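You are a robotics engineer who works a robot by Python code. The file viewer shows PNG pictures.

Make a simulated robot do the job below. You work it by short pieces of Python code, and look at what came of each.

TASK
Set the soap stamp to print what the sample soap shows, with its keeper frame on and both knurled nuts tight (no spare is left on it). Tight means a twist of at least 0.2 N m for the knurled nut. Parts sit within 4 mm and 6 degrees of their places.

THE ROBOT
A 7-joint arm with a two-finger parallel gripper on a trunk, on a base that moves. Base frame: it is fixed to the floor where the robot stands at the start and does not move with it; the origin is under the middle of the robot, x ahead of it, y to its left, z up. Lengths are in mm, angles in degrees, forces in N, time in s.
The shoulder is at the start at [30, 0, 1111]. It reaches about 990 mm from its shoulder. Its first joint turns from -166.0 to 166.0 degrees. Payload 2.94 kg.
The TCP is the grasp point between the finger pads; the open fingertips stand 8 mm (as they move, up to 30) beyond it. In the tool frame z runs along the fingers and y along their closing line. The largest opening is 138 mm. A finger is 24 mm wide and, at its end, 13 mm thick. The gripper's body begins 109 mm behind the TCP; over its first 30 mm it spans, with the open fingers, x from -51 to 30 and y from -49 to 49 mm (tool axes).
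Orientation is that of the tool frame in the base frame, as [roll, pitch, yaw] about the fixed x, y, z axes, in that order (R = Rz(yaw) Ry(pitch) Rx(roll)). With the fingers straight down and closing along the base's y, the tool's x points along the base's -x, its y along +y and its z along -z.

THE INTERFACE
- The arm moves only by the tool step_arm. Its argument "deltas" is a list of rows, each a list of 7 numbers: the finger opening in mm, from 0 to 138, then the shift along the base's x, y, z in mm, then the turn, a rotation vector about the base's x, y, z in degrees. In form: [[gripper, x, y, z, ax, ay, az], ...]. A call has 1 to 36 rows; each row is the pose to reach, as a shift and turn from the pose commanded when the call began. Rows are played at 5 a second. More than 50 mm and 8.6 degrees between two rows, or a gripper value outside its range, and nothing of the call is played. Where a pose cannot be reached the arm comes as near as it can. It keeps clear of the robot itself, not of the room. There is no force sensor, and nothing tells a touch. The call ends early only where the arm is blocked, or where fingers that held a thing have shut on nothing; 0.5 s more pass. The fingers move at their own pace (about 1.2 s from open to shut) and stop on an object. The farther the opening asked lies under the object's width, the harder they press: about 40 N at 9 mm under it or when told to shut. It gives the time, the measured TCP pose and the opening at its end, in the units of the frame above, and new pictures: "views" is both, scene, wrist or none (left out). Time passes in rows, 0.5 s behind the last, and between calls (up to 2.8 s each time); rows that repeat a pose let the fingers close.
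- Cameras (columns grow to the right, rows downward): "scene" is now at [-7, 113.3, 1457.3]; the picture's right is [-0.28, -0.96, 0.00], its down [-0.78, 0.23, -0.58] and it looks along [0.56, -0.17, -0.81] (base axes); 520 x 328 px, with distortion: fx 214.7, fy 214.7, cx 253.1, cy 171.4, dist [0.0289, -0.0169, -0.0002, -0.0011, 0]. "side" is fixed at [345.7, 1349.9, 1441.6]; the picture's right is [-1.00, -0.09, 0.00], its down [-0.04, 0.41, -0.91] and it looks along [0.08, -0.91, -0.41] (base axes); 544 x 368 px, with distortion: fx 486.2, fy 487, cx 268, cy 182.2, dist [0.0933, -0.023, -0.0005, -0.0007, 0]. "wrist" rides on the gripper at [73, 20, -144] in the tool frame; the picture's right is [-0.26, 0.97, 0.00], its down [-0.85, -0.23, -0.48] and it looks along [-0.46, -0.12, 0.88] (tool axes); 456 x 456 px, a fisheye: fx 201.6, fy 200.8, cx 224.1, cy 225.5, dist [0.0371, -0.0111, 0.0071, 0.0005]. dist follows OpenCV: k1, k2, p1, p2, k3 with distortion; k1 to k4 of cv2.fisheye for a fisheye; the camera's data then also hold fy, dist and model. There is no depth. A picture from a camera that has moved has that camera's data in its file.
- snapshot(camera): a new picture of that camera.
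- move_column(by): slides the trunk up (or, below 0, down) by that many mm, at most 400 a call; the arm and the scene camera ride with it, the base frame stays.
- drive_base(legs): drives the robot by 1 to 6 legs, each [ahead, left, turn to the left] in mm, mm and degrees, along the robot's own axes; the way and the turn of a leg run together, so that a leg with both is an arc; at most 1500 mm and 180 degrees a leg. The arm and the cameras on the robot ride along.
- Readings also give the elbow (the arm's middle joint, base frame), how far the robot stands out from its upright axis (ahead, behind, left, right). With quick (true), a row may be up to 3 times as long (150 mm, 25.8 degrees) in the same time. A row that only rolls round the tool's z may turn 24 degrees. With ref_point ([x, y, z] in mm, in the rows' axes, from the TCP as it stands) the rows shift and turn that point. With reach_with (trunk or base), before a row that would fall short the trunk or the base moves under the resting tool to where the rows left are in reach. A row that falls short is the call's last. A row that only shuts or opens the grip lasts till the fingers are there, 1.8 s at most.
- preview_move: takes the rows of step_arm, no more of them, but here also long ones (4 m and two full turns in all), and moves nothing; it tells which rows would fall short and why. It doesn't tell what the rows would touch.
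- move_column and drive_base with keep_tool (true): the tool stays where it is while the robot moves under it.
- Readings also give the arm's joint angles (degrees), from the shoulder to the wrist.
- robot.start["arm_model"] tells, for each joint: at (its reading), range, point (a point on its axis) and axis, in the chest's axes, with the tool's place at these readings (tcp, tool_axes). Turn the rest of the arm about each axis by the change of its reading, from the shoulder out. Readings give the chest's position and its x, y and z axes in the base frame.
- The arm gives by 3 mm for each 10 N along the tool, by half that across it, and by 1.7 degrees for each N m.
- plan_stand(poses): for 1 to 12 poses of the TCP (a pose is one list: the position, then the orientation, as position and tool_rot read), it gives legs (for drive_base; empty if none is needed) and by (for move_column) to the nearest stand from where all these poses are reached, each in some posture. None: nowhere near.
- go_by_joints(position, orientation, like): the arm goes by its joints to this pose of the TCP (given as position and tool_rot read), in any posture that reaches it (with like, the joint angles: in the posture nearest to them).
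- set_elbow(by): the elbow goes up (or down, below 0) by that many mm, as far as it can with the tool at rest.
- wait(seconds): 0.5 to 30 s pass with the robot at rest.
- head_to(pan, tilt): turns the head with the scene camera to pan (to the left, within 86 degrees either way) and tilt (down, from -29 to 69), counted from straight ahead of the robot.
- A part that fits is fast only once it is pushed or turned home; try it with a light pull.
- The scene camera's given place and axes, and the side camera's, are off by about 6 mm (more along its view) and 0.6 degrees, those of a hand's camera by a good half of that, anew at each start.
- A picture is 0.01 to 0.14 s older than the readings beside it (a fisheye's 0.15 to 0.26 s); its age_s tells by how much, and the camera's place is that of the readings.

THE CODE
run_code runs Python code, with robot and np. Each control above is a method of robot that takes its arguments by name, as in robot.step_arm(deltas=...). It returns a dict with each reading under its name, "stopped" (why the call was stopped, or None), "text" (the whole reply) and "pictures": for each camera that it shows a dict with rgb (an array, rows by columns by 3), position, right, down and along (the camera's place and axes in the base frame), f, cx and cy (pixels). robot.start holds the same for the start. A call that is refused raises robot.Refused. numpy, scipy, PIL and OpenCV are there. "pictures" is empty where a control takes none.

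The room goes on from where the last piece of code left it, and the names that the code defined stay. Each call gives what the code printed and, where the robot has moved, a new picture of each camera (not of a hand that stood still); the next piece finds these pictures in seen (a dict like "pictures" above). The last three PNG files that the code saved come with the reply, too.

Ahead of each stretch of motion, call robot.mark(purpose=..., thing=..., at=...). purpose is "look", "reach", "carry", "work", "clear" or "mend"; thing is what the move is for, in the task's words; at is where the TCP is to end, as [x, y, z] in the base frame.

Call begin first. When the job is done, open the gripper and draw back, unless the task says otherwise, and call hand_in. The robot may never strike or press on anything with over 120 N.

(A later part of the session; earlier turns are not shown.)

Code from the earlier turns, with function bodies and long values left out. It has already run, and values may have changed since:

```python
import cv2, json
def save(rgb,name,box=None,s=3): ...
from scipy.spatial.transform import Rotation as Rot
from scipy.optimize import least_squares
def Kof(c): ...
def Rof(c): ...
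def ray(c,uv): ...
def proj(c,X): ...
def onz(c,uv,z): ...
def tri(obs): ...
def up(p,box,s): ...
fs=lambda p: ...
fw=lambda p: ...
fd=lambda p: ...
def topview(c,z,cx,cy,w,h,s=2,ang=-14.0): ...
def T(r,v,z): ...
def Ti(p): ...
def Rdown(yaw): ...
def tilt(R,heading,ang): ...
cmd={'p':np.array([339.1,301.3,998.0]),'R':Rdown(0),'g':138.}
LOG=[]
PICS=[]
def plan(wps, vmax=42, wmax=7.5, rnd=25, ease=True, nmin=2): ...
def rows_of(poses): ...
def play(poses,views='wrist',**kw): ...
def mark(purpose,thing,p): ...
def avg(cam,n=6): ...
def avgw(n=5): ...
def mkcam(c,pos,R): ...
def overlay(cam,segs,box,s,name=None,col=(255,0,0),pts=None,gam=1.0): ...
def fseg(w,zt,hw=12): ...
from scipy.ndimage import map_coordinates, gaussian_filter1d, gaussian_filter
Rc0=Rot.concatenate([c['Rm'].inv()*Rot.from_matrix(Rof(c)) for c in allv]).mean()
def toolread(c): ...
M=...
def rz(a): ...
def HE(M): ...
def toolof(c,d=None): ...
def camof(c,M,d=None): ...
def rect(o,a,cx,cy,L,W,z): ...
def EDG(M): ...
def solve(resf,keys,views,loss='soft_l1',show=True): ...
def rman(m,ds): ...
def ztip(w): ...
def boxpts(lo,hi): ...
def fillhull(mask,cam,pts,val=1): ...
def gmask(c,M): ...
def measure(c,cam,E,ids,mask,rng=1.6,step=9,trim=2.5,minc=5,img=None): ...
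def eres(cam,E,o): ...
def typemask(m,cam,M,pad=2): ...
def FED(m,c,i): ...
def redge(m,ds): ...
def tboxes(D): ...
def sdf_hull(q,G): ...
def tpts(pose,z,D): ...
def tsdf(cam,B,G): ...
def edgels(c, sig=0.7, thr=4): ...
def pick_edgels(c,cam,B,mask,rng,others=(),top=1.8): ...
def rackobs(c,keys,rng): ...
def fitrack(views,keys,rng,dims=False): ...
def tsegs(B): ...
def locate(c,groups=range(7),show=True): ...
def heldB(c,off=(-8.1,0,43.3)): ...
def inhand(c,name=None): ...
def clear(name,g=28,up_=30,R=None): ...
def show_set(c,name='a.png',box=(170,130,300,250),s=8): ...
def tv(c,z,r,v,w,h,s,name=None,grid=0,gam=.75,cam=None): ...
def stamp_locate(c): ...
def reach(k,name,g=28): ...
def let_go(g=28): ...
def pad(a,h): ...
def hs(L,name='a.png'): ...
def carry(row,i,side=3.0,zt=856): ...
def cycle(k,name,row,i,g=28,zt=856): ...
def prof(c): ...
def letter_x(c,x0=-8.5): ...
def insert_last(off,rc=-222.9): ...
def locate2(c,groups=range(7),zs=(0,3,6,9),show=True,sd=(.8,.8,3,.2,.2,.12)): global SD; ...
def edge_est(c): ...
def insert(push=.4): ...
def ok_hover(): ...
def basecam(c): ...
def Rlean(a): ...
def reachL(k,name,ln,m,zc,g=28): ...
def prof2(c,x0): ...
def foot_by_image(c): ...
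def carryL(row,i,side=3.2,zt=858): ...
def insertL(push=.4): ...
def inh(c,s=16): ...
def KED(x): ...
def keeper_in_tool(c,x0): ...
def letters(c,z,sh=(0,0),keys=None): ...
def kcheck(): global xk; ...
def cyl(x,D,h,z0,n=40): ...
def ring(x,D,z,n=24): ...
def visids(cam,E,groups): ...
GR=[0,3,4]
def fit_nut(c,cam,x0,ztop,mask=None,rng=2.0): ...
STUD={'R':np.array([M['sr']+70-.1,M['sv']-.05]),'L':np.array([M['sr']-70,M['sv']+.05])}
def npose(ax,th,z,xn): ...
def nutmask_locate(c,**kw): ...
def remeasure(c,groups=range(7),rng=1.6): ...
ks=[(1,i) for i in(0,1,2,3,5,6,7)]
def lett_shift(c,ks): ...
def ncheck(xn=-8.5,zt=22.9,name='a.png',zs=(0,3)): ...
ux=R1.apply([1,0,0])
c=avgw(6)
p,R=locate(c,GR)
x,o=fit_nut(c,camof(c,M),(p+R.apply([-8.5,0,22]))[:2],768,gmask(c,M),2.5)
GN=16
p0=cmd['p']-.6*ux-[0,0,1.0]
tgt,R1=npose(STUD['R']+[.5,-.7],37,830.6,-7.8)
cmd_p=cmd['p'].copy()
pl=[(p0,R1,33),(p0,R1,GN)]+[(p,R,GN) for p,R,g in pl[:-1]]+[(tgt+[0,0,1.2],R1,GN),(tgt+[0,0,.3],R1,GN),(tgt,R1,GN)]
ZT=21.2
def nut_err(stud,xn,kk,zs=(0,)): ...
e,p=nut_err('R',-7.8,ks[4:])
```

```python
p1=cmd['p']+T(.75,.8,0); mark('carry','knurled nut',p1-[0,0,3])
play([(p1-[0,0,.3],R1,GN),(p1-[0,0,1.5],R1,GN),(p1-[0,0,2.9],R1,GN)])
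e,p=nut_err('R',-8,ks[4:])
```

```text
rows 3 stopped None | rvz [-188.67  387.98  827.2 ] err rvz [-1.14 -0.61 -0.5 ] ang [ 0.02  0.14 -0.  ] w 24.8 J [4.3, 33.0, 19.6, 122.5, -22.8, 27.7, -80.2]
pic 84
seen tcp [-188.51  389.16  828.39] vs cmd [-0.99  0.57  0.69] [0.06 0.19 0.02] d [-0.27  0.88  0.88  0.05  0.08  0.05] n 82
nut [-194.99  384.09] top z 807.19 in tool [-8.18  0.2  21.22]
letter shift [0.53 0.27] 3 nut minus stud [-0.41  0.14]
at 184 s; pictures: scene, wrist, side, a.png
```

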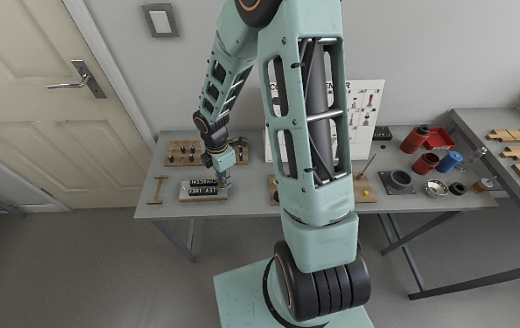

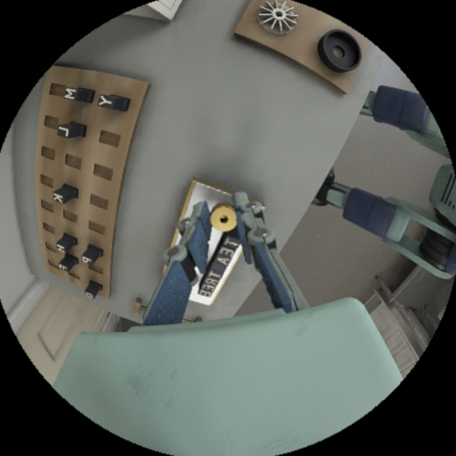

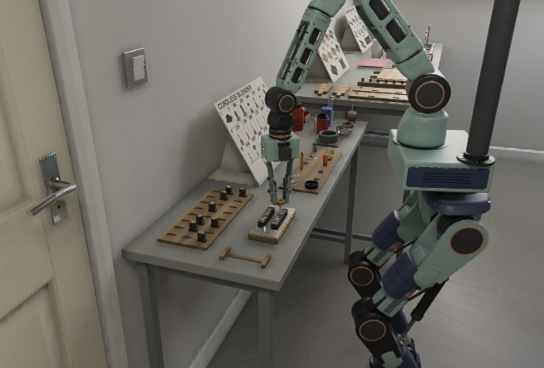

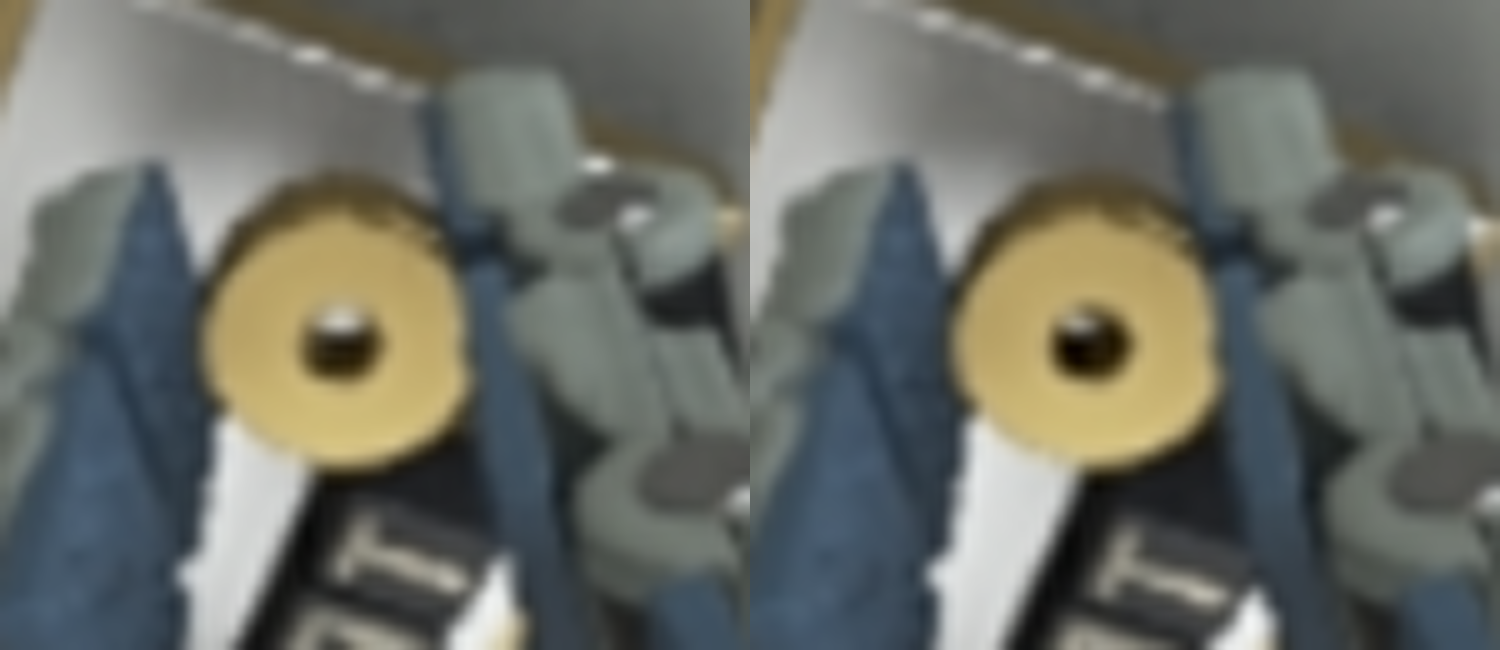

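```python
p1=cmd['p']+T(.35,-.25,0)
play([(p1-[0,0,.5],R1,GN),(p1-[0,0,1.8],R1,GN)])
e,p=nut_err('R',-8,ks[4:])
```

```text
rows 2 stopped None | rvz [-188.21  387.38  825.7 ] err rvz [-1.03 -0.97 -0.2 ] ang [ 0.02  0.14 -0.  ] w 24.8 J [4.1, 33.3, 19.4, 122.5, -23.0, 27.5, -80.0]
pic 85
seen tcp [-188.35  388.33  826.2 ] vs cmd [-1.18 -0.01  0.3 ] [0.07 0.24 0.02] d [-0.11  0.99  0.11  0.1   0.12  0.02] n 84
nut [-194.84  383.67] top z 805.0 in tool [-7.93 -0.11 21.22]
letter shift [0.73 0.37] 3 nut minus stud [-0.47 -0.38]
at 185 s; pictures: scene, wrist, side, a.png
```

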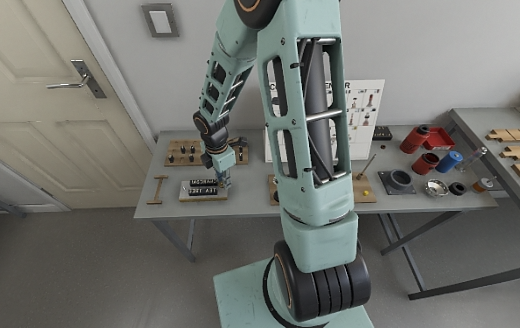

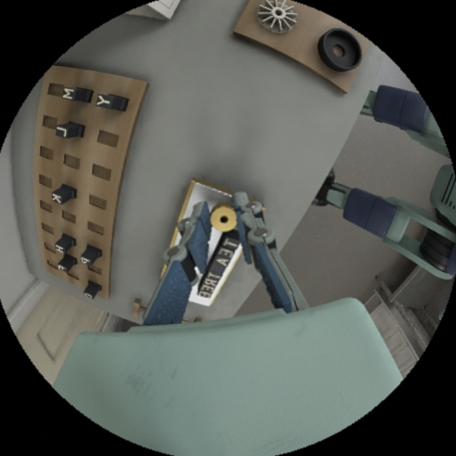

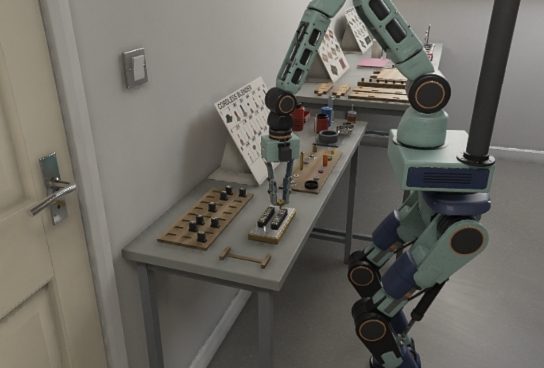

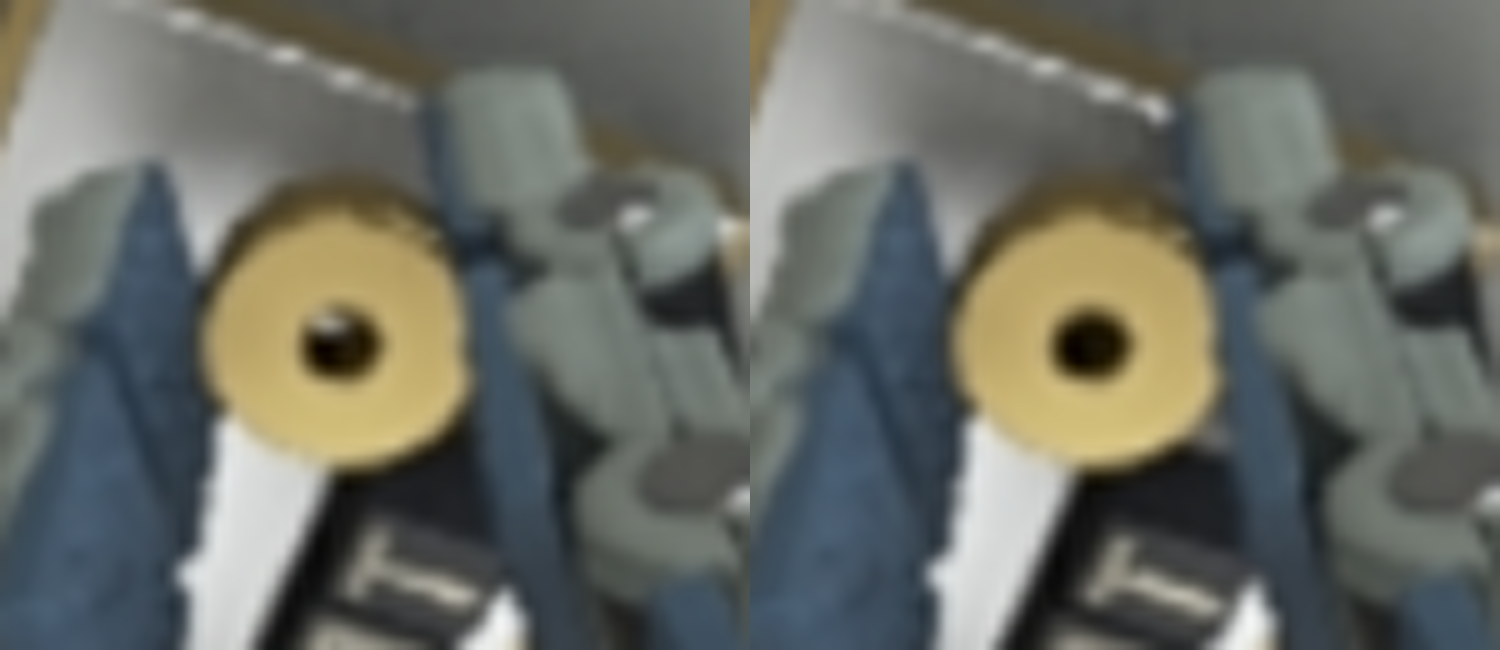

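```python
def down(dz,dxy=(0,0)):
    p0=cmd['p'].copy(); d=T(dxy[0],dxy[1],0); n=max(2,int(np.ceil(dz/2.2)))
    play([(p0+d-[0,0,dz*(i+1)/n],cmd['R'],GN) for i in range(n)])
mark('carry','knurled nut',cmd['p']-[0,0,14])
down(4.5,(.3,.2)); e,p=nut_err('R',-8,ks[4:],zs=(0,3))
if p[2]-cmd['p'][2]<1.8:
    down(4.5); e,p=nut_err('R',-8,ks[4:],zs=(0,3))
```

```text
rows 3 stopped None | rvz [-187.7   388.22  821.4 ] err rvz [-0.82 -0.32 -0.  ] ang [-0.16  0.38 -0.  ] w 24.8 J [4.0, 33.9, 19.2, 122.6, -23.3, 26.8, -79.9]
pic 86
seen tcp [-188.33  388.21  821.94] vs cmd [-1.46 -0.34  0.54] [0.03 0.35 0.04] d [ 0.15  0.58 -0.38  0.14  0.05  0.03] n 86
nut [-194.9   383.57] top z 800.74 in tool [-7.94 -0.17 21.24]
letter shift [0.5  0.23] 3 nut minus stud [-0.31 -0.36]
rows 3 stopped None | rvz [-188.57  387.18  817.3 ] err rvz [-1.7  -1.36  0.4 ] ang [ 0.04  0.28 -0.1 ] w 24.8 J [3.4, 34.6, 18.5, 122.5, -23.8, 26.1, -79.4]
pic 87
seen tcp [-188.39  388.43  817.13] vs cmd [-1.52 -0.11  0.23] [0.05 0.22 0.03] d [0.36 1.13 0.   0.04 0.   0.05] n 88
nut [-194.73  383.77] top z 795.93 in tool [-7.81 -0.03 21.22]
letter shift [0.63 0.3 ] 3 nut minus stud [-0.25 -0.22]
at 187 s; pictures: scene, wrist, side, a.png
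```

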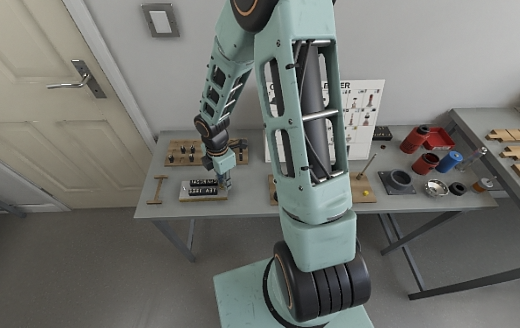

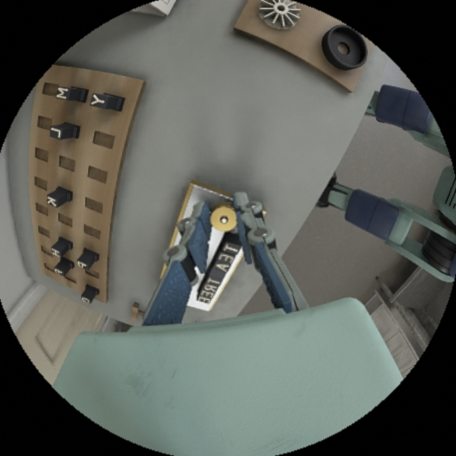

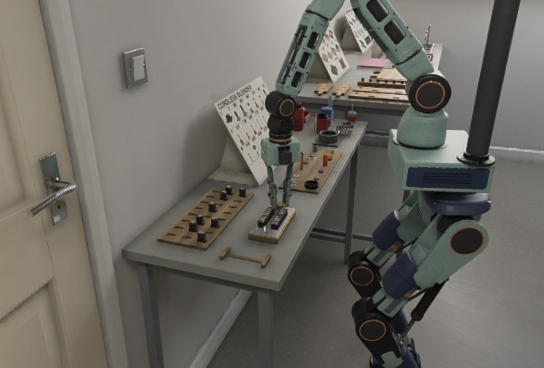

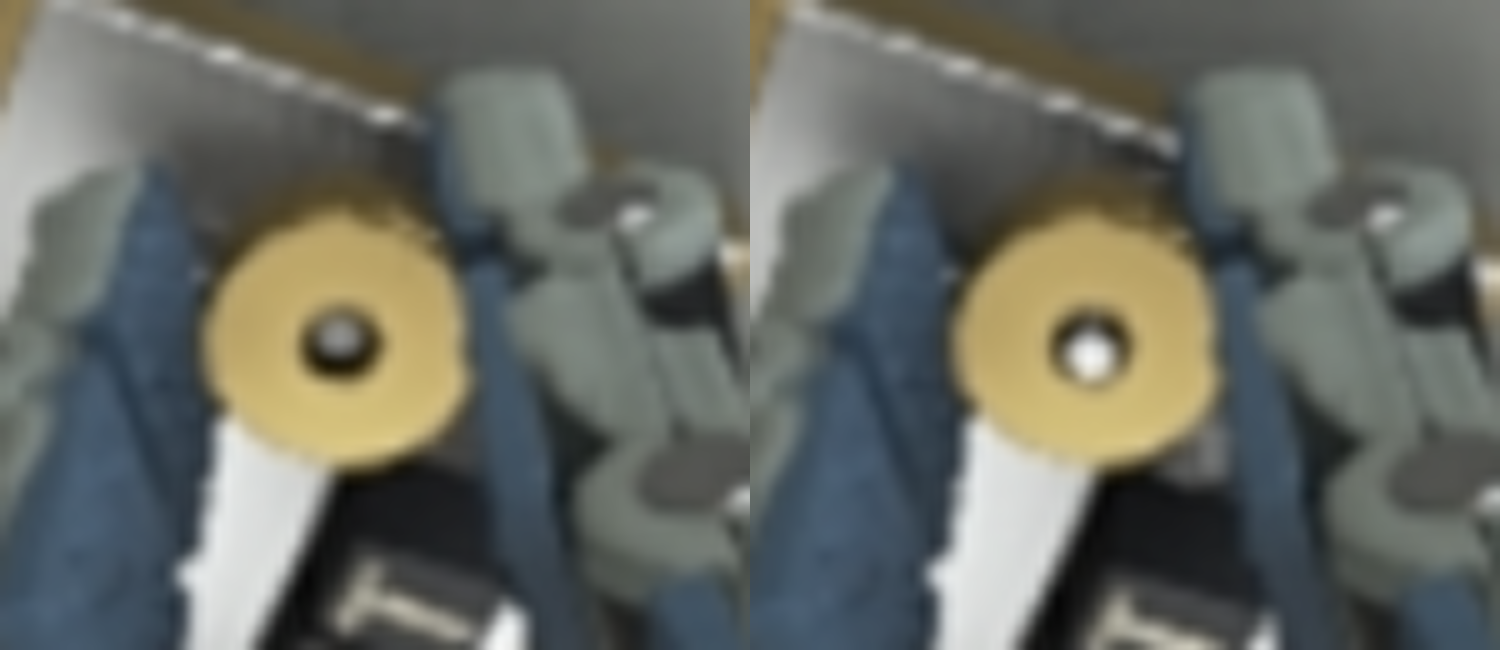

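```python
down(6.0); e,p=nut_err('R',-8,ks[4:],zs=(0,3))
```

```text
rows 3 stopped None | rvz [-188.88  387.21  814.7 ] err rvz [-2.01 -1.34  3.8 ] ang [-0.1  0.3 -0.2] w 24.8 J [3.4, 35.0, 18.5, 122.2, -23.8, 26.1, -79.4]
pic 88
seen tcp [-188.73  388.13  814.92] vs cmd [-1.86 -0.41  4.02] [ 0.    0.3  -0.01] d [-0.03  0.38 -0.28  0.1   0.01  0.15] n 86
nut [-195.8   384.14] top z 793.72 in tool [-7.96 -1.   21.24]
letter shift [0.8  0.33] 3 nut minus stud [-1.5   0.11]
at 188 s; pictures: scene, wrist, side, a.png
```

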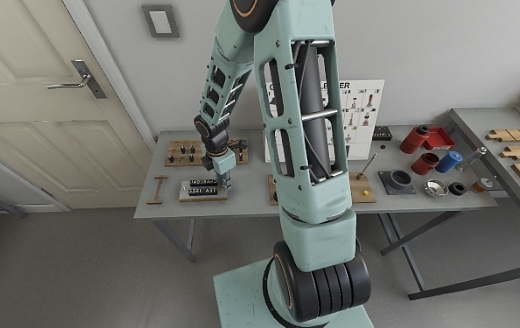

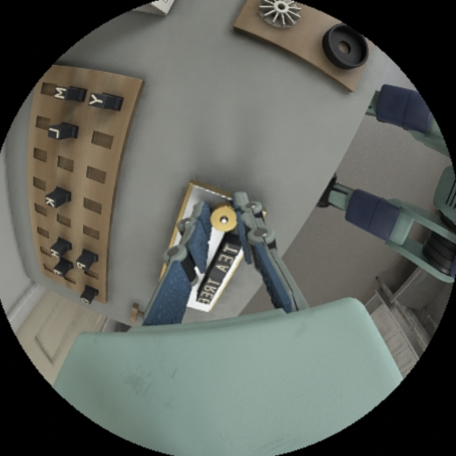

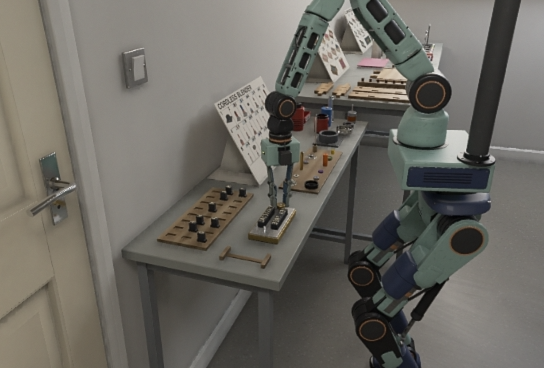

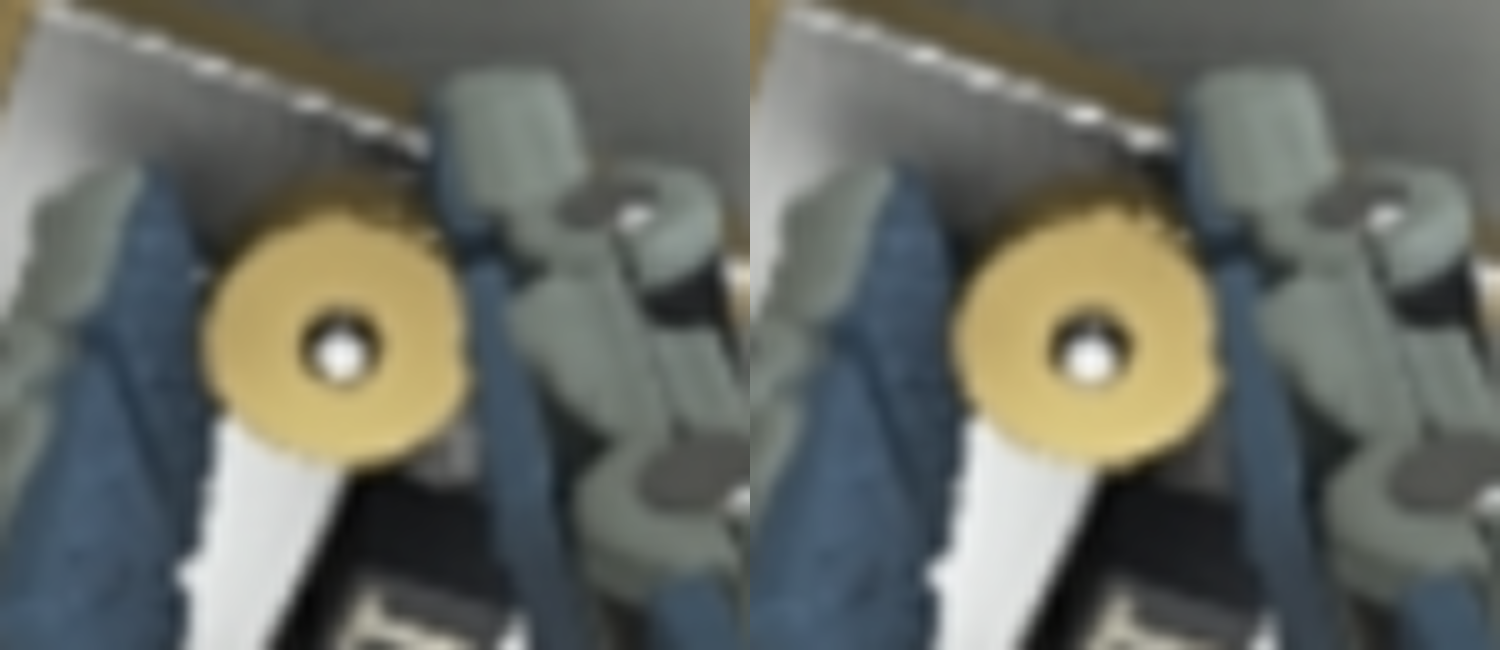

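```python
NS=dict(xn=-7.9); NS['ax']=Ti(cmd['p']+cmd['R'].apply([NS['xn'],0,0]))[:2]; print(NS)
def playn(seq,views='wrist'):
    # seq: (theta,z,grip) about the nut's axis
    poses=[(*npose(NS['ax'],th,z,NS['xn']),g) for th,z,g in seq]
    ref=cmd['R'].apply([NS['xn'],0,0]); a0=cmd['p']+ref
    rows=[[float(g)]+[float(round(v,3)) for v in p+R.apply([NS['xn'],0,0])-a0]+[float(v) for v in np.degrees((R*cmd['R'].inv()).as_rotvec())] for p,R,g in poses]
    r=robot.step_arm(deltas=rows,ref_point=[float(v) for v in ref],views=views)
    cmd.update(p=poses[-1][0],R=poses[-1][1],g=poses[-1][2]); Rm=Rot.from_euler('xyz',r['tool_rot'],degrees=True)
    LOG.append((dict(cmd),{k:v for k,v in r.items() if k!='pictures'}))
    print('t',r['time_s'],'stopped',r['stopped'],'| rvz',Ti(r['position']),'err',Ti(r['position']-cmd['p']),'ang',Ti(np.degrees((Rm*cmd['R'].inv()).as_rotvec())),'w',r['width'],'J',r['joint angles'])
    c=r['pictures']['wrist']; c['tcp']=np.array(r['position']); c['Rm']=Rm; c['cmd']=dict(cmd); c['w']=r['width']; PICS.append(c); return r
mark('work','knurled nut',npose(NS['ax'],-37,812.3,NS['xn'])[0])
r=playn([(32,812.3,GN)]+[(t,812.3,GN) for t in(20,5,-10,-23,-32,-37)])
c,p,R,x=ncheck(-8,ZT)
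```

```text
{'xn': -7.9, 'ax': array([-193.18,  383.79])}
Traceback (most recent call last):
  File "code77", line 14, in <module>
    r=playn([(32,812.3,GN)]+[(t,812.3,GN) for t in(20,5,-10,-23,-32,-37)])
  File "code77", line 8, in playn
    r=robot.step_arm(deltas=rows,ref_point=[float(v) for v in ref],views=views)
Refused: row 3 steps farther than a row can; nothing moved
at 188 s; pictures: scene, wrist, side
```

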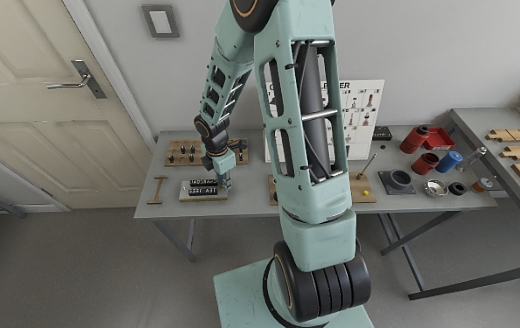

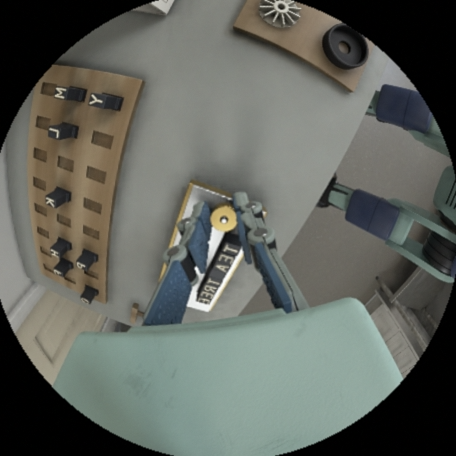

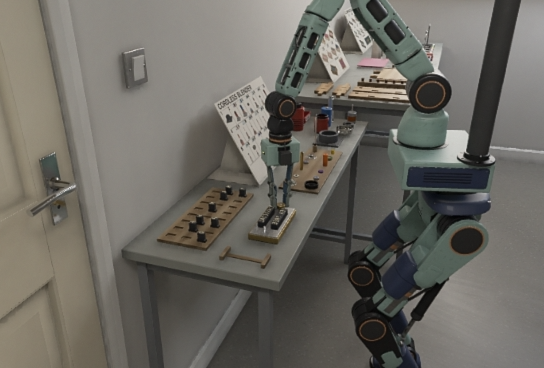

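```python
NS['ax']=np.array([-193.6,383.7])
r=playn([(32,812.3,GN)]+[(t,812.3,GN) for t in(21,8,-5,-18,-30,-37)])
c,p,R,x=ncheck(-8,ZT)
```

```text
t 189.3 stopped None | rvz [-188.55  379.66  815.7 ] err [-1.26  0.72  3.4 ] ang [ 0.18  0.24 -0.  ] w 24.8 J [-12.2, 32.7, 1.1, 123.9, -1.0, 23.1, -24.9]
seen tcp [-189.69  379.83  815.6 ] vs cmd [-2.4   0.89  3.3 ] [-0.07 -0.64  0.42] d [-0.96 -0.15 -0.07 -0.2  -0.89  0.35] n 30
nut [-196.08  384.01] top z 794.4 in tool [-7.82  0.57 21.12]
at 189 s; pictures: scene, wrist, side, a.png
```

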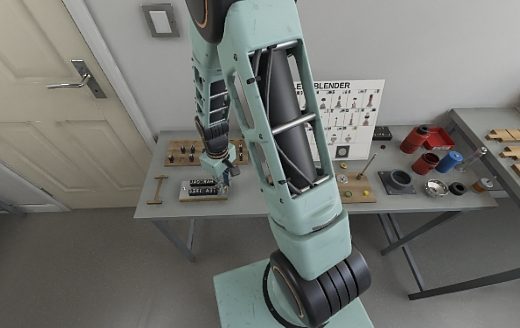

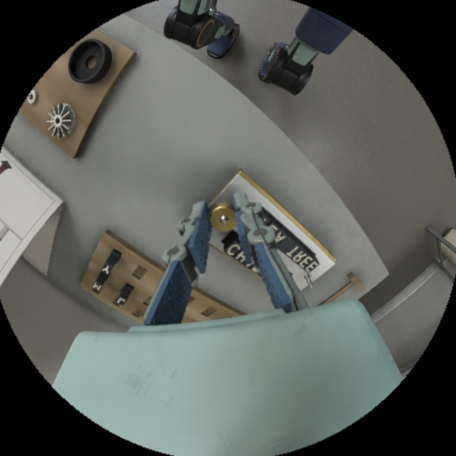

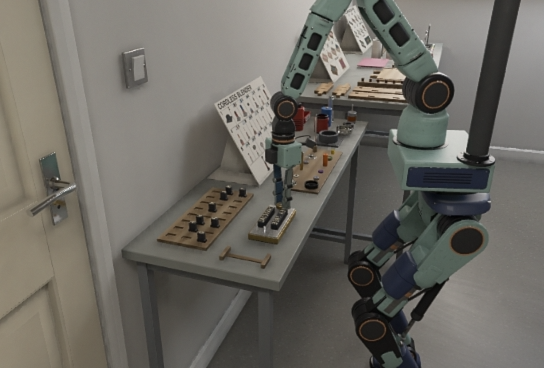

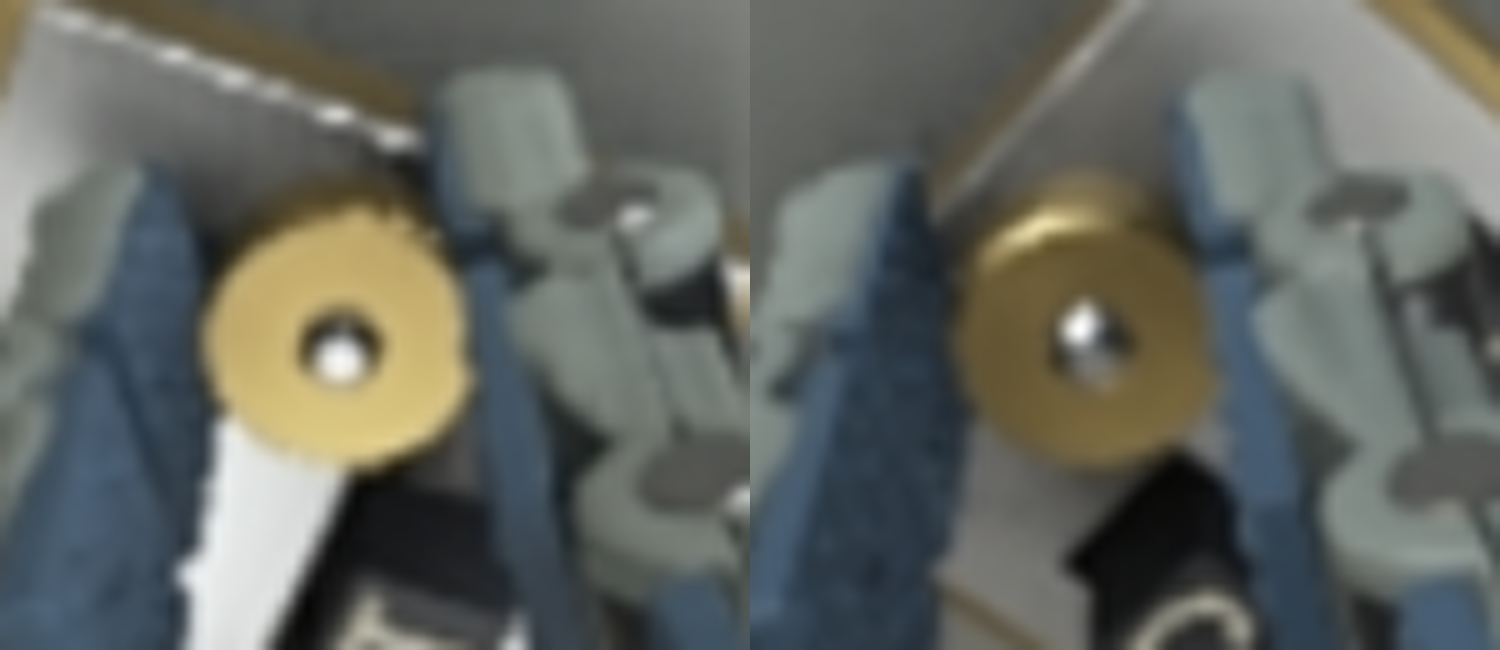

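```python
GO=30
def stroke(z0,z1,a=37,b=-37):
    ts=np.linspace(b,a,7)[1:]; zc=cmd['p'][2] if stroke.z is None else stroke.z
    s=[(b,zc,GO)]+[(t,zc+(z0-zc)*(i+1)/6,GO) for i,t in enumerate(ts)]+[(a,z0,GN)]
    ts=np.linspace(a,b,7)[1:]; s+=[(t,z0+(z1-z0)*min(1,(i+1)/3),GN) for i,t in enumerate(ts)]
    stroke.z=z1; return s
stroke.z=None
r=playn(stroke(814.8,812.8)+stroke(814.5,812.5)); c=avgw(4)
r=playn(stroke(814.2,812.4)+stroke(813.9,812.2)); c=avgw(4)
hs([overlay(PICS[i],[],(195,190,260,250),8,gam=.7) for i in(-3,-2,-1)])
D7=avg('side',8); overlay(D7,[],(255,185,305,235),16,'b.png',gam=.7);
```

```text
t 197.5 stopped None | rvz [-188.77  379.3   814.7 ] err [-1.48  0.35  2.2 ] ang [ 0.32  0.26 -0.4 ] w 25.2 J [-13.4, 32.8, -0.1, 124.1, 0.3, 22.7, -25.6]
t 205.5 stopped None | rvz [-187.24  378.55  813.7 ] err [ 0.05 -0.4   1.5 ] ang [ 0.12  0.16 -0.3 ] w 24.9 J [-12.9, 32.9, 0.4, 123.9, -0.2, 22.9, -25.3]
at 205 s; pictures: scene, wrist, side, a.png, b.png
```

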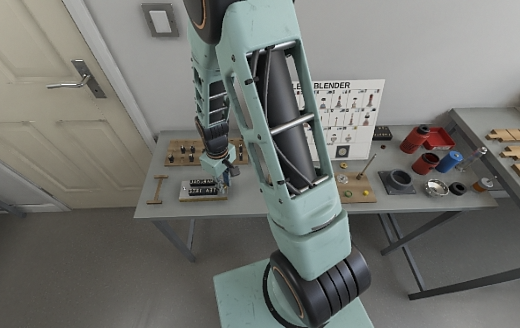

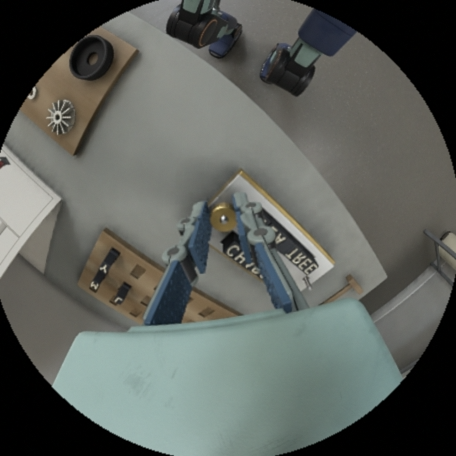

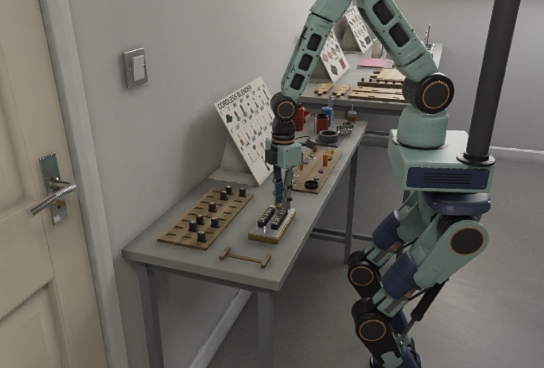

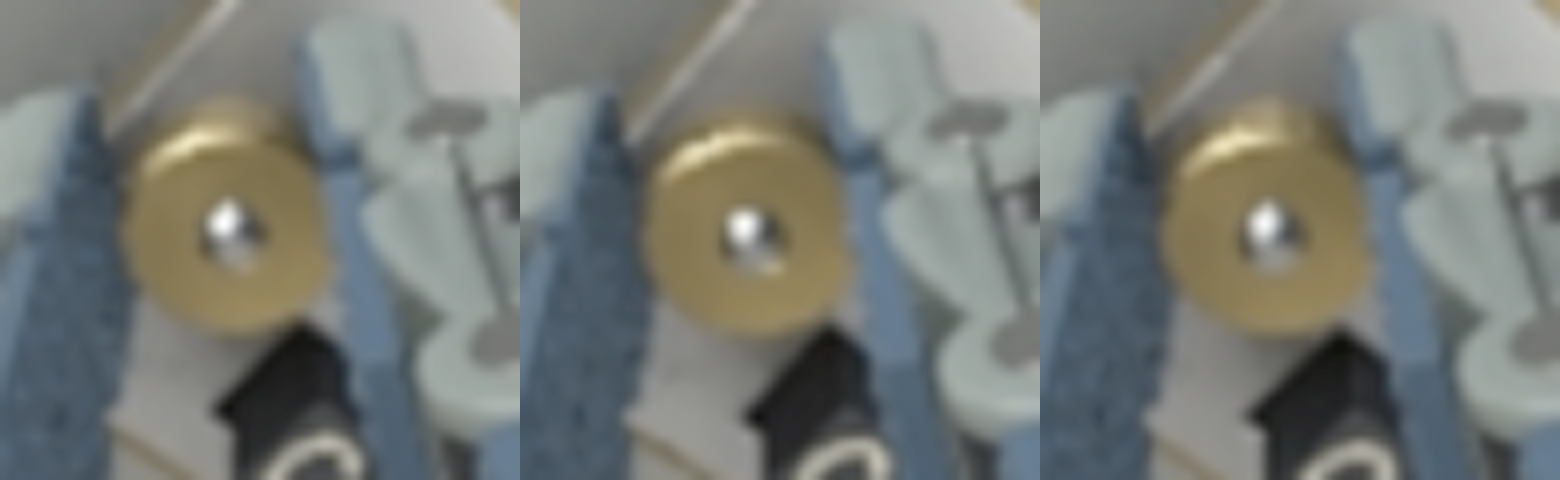

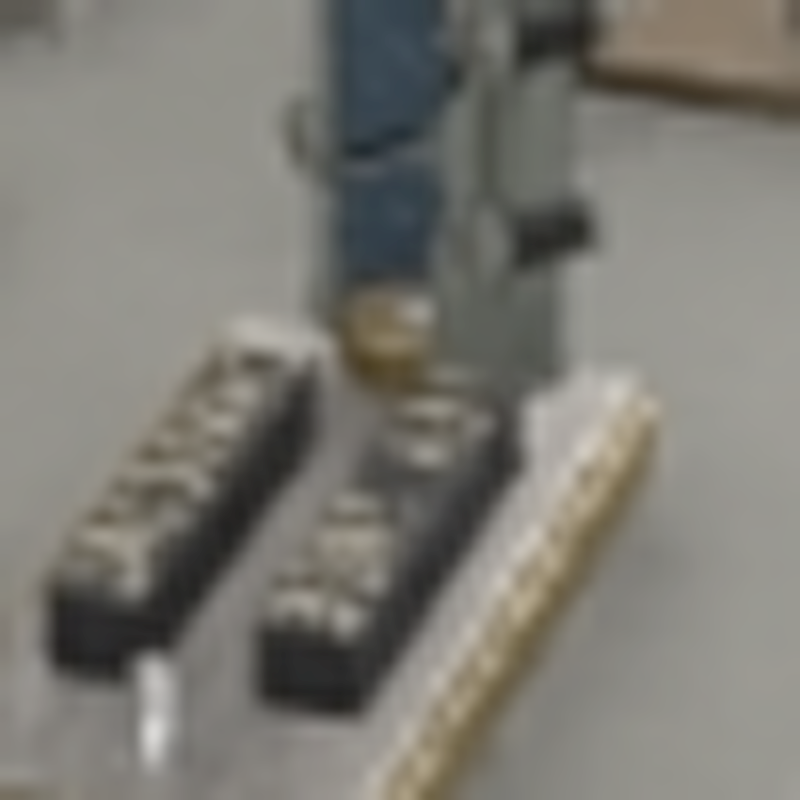

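```python
def tshift(c0,c1,box,excl=None):
    ys,xs=np.mgrid[box[1]:box[3]:.5,box[0]:box[2]:.5]; k=np.ones(xs.shape,bool) if excl is None else excl(xs,ys)
    xs=xs[k];ys=ys[k]; A=gaussian_filter(c0['flt'],(.6,.6,0));B=gaussian_filter(c1['flt'],(.6,.6,0))
    a=np.concatenate([map_coordinates(A[...,j],[ys,xs],order=1) for j in range(3)])
    f=lambda x:np.concatenate([map_coordinates(B[...,j],[ys+x[1],xs+x[0]],order=1) for j in range(3)])*x[2]-a
    return least_squares(f,[.01,.01,1],diff_step=None,loss='soft_l1',f_scale=8).x[:2]
c0=PICS[89]
for c in PICS[90:]:
    print('nut',tshift(c0,c,(212,203,232,212)),tshift(c0,c,(213,226,227,235)),'stud',tshift(c0,c,(219,214,229,225)),'C',tshift(c0,c,(228,243,241,252)),'keeper edge',tshift(c0,c,(214,186,228,200)),'C foot',tshift(c0,c,(220,236,227,246)))
hs([overlay(PICS[i],[],(207,200,241,238),14,gam=.8) for i in(-3,-2,-1)])
```

```text
nut [0.   0.47] [0.16 0.25] stud [-0.06  0.44] C [1.1  0.44] keeper edge [-0.21  0.01] C foot [1.23 0.78]
nut [0.01 0.04] [-0.05  0.07] stud [-0.    0.22] C [-0.71  0.93] keeper edge [0.15 0.03] C foot [-0.61  0.69]
at 205 s; pictures: a.png
```

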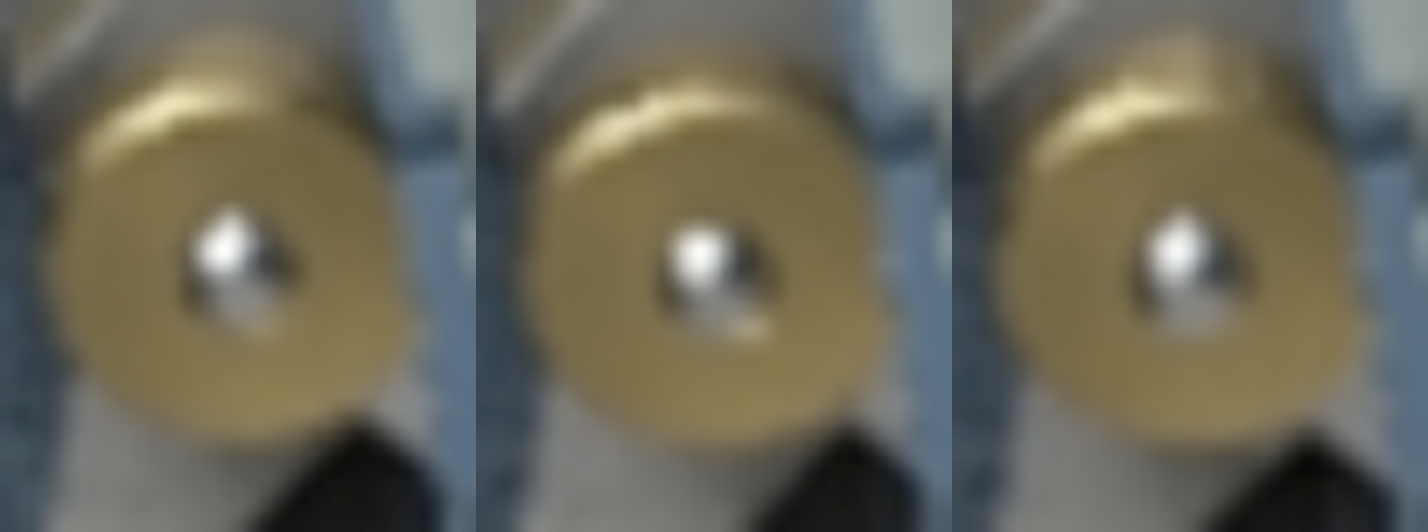

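```python
def relpose(c0,c1):
    cam=camof(c0,M); m=cv2.dilate(gmask(c0,M),np.ones((19,19),np.uint8))
    yy,xx=np.mgrid[:456,:456]; X=onz(cam,np.c_[xx.ravel(),yy.ravel()],765).reshape(456,456,3)
    ok=(m==0)&(X[...,1]>305)&(X[...,1]<660)&(X[...,0]>-490)&(X[...,0]<150)&~((X[...,0]>-40)&(X[...,1]>520))&(np.hypot(xx-224,yy-219)>22)
    g=lambda c:np.clip(c['flt']@[.45,.4,.15]*(120/c['flt'][ok].mean()),0,255).astype(np.uint8)
    a,b=g(c0),g(c1); q=cv2.goodFeaturesToTrack(a,150,.01,6,mask=ok.astype(np.uint8),blockSize=5)
    q1,st,_=cv2.calcOpticalFlowPyrLK(a,b,q,None,winSize=(13,13),maxLevel=2,criteria=(3,50,.001)); q=q[st[:,0]==1,0];q1=q1[st[:,0]==1,0]
    X=onz(cam,q,768); Y=onz(cam,q,788); k=(np.abs(Y[:,0]+265)<88)&(np.abs(Y[:,1]-384)<44); X[k]=Y[k]
    p,R=toolof(c0); t,Rc=HE(M)
    def cam1(d): Q=Rot.from_rotvec(d[3:],degrees=True)*R; return mkcam(c1,p+d[:3]+Q.apply(t),Q*Rc)
    s=least_squares(lambda d:(proj(cam1(d),X)-q1).ravel()/.15,np.zeros(6),loss='soft_l1')
    return s.x,cam1(s.x),len(q),np.median(np.abs(s.fun))*.15
def nut_drop(c0,c1,xn,zt=21.2):
    d,cam1,n,e=relpose(c0,c1); p,R=toolof(c0); X=p+R.apply([xn,0,zt]); cam0=camof(c0,M); q=proj(cam0,X); b=np.round(q).astype(int)
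    up_=proj(cam0,X+R.apply([1,0,0]))-q; up_/=np.linalg.norm(up_)
    s=tshift(c0,c1,(b[0]-17,b[1]-17,b[0]+17,b[1]+17),lambda x,y:(np.hypot(x-q[0],y-q[1])>8)&(np.hypot(x-q[0],y-q[1])<14.5)&(np.abs((x-q[0])*up_[1]-(y-q[1])*up_[0])<9))
    dz=proj(cam0,X+[0,0,1])-q; res=q+s-proj(cam1,X); drop=res@dz/(dz@dz)
    print('hand moved',d,'n',n,'fit',round(e,2),'nut dz',round(drop,2)); return drop,d
for i in(90,91): nut_drop(PICS[89],PICS[i],-7.9)
```

```text
hand moved [ 0.25 -0.43 -1.17  0.1   0.12 -2.04] n 40 fit 0.09 nut dz -0.94
hand moved [-0.04  0.2  -1.64 -0.03  0.05  1.12] n 40 fit 0.07 nut dz -1.06
at 205 s; pictures: none, as the robot has not moved
```

```python
GN=20.5; NS['z']=813.9; NS['n']=5
def strokes(n,ref):
    seq=[]
    for i in range(n):
        NS['z']=max(NS['z']-.22,811.2); seq+=stroke(NS['z'],NS['z']-.7); NS['n']+=1
    r=playn(seq); c=avgw(3)
    ya=[np.degrees((Q*cmd['R'].inv()).as_rotvec())[2] for Q in(c['Rm'],Rot.from_matrix(Rof(c))*Rc0.inv())]
    print('strokes',NS['n'],'yaw give',np.round(ya,2)); nut_drop(ref,c,NS['xn'])
    return r['stopped'] is not None or np.mean(ya)>.3 or not 24<r['width']<26.6
for i in range(4):
    if strokes(2,PICS[89]): break
hs([overlay(PICS[i],[],(207,200,241,238),14,gam=.8) for i in(89,-2,-1)])
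```

```text
t 213.1 stopped None | rvz [-187.14  379.81  813.  ] err [0.15 0.86 0.24] ang [ 0.14  0.02 -0.1 ] w 24.9 J [-12.5, 32.9, 0.9, 124.0, -1.3, 22.9, -24.3]
strokes 7 yaw give [-0.1  -0.16]
hand moved [ 0.6  -0.51 -1.72 -0.1  -0.05 -0.65] n 40 fit 0.05 nut dz -1.21
t 221.1 stopped None | rvz [-187.43  380.15  813.  ] err [-0.14  1.2   0.68] ang [0.2 0.1 0.2] w 24.9 J [-13.0, 32.9, 0.3, 124.0, -0.1, 22.9, -25.8]
strokes 9 yaw give [0.2  0.14]
hand moved [ 0.52 -0.1  -1.67 -0.   -0.02  1.91] n 40 fit 0.09 nut dz -1.64
t 228.8 stopped None | rvz [-187.65  378.55  812.8 ] err [-0.36 -0.4   0.92] ang [-0.2 -0.1 -0.3] w 24.9 J [-12.6, 33.3, 0.8, 123.6, -1.0, 23.4, -24.5]
strokes 11 yaw give [-0.3  -0.22]
hand moved [ 1.11 -0.87 -2.65 -0.36 -0.19 -1.49] n 40 fit 0.09 nut dz -2.19
t 236.6 stopped None | rvz [-188.11  379.15  811.4 ] err [-0.82  0.21 -0.04] ang [ 0.26  0.18 -0.1 ] w 24.9 J [-12.2, 33.3, 1.2, 124.0, -1.3, 22.5, -24.6]
strokes 13 yaw give [-0.1  -0.07]
hand moved [ 0.24  0.17 -3.27 -0.06  0.08  1.83] n 40 fit 0.11 nut dz -2.73
at 237 s; pictures: scene, wrist, side, a.png
```

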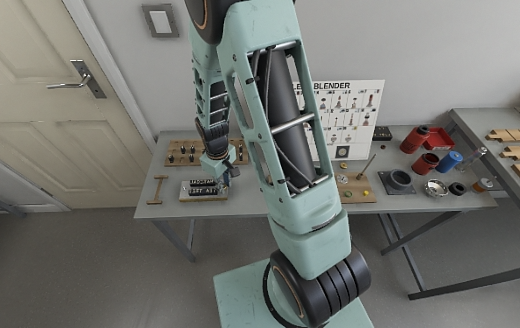

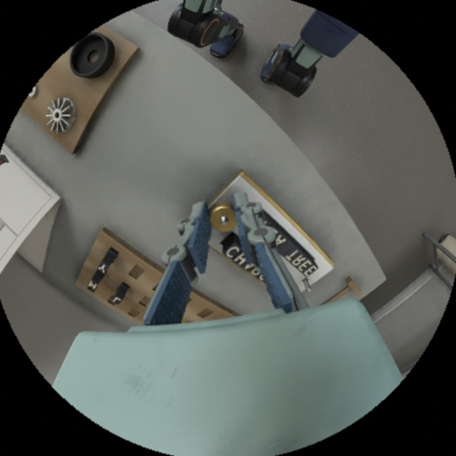

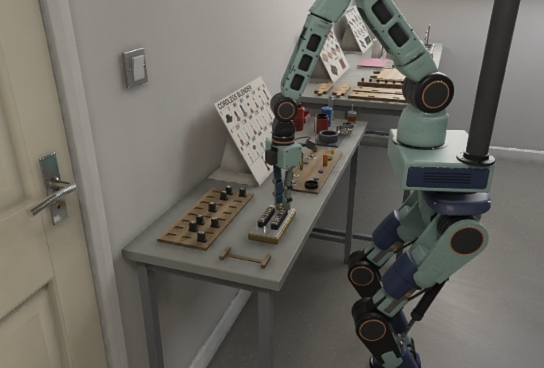

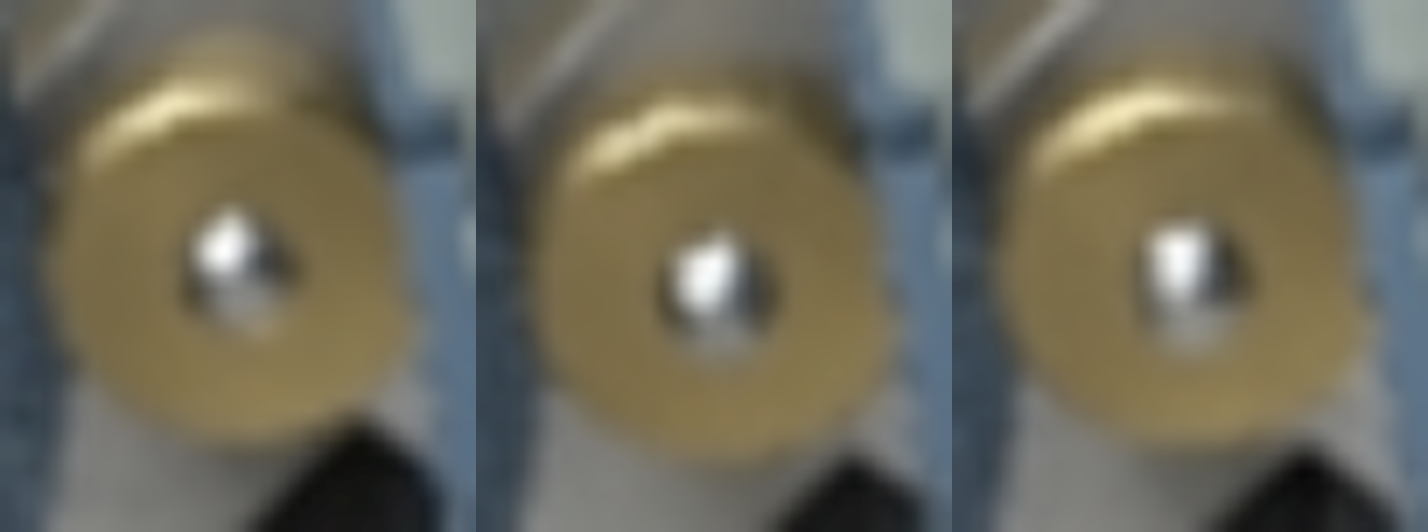

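```python
HIST=[-2.73]
def strokes(n,ref):
    seq=[]
    for i in range(n):
        NS['z']=max(NS['z']-.22,811.2); seq+=stroke(NS['z'],NS['z']-.6); NS['n']+=1
    r=playn(seq); c=avgw(4)
    ya=[np.degrees((Q*cmd['R'].inv()).as_rotvec())[2] for Q in(c['Rm'],Rot.from_matrix(Rof(c))*Rc0.inv())]
    print('strokes',NS['n'],'yaw give',np.round(ya,2)); dz,_=nut_drop(ref,c,NS['xn']); HIST.append(dz)
    return r['stopped'] is not None or np.mean(ya)>.3 or not 24<r['width']<26.6 or HIST[-2]-HIST[-1]<.1
for i in range(3):
    if strokes(2,PICS[89]): break
hs([overlay(PICS[i],[],(207,200,241,238),14,gam=.8) for i in(89,-2,-1)])
```

```text
t 244.7 stopped None | rvz [-187.73  378.84  811.6 ] err [-0.43 -0.11  0.5 ] ang [ 0.1  0.3 -0.2] w 24.9 J [-12.0, 33.1, 1.3, 124.0, -1.2, 22.7, -24.6]
strokes 15 yaw give [-0.2  -0.18]
hand moved [ 0.65 -0.7  -3.13  0.2   0.18 -1.59] n 40 fit 0.07 nut dz -3.76
t 252.6 stopped None | rvz [-187.46  378.6   811.5 ] err [-0.17 -0.35  0.84] ang [ 0.12  0.16 -0.1 ] w 24.9 J [-12.6, 33.1, 0.7, 124.0, -0.7, 22.7, -25.1]
strokes 17 yaw give [-0.1  -0.08]
hand moved [ 0.65 -0.45 -3.94 -0.02  0.07 -0.46] n 40 fit 0.08 nut dz -3.38
at 253 s; pictures: scene, wrist, side, a.png
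```

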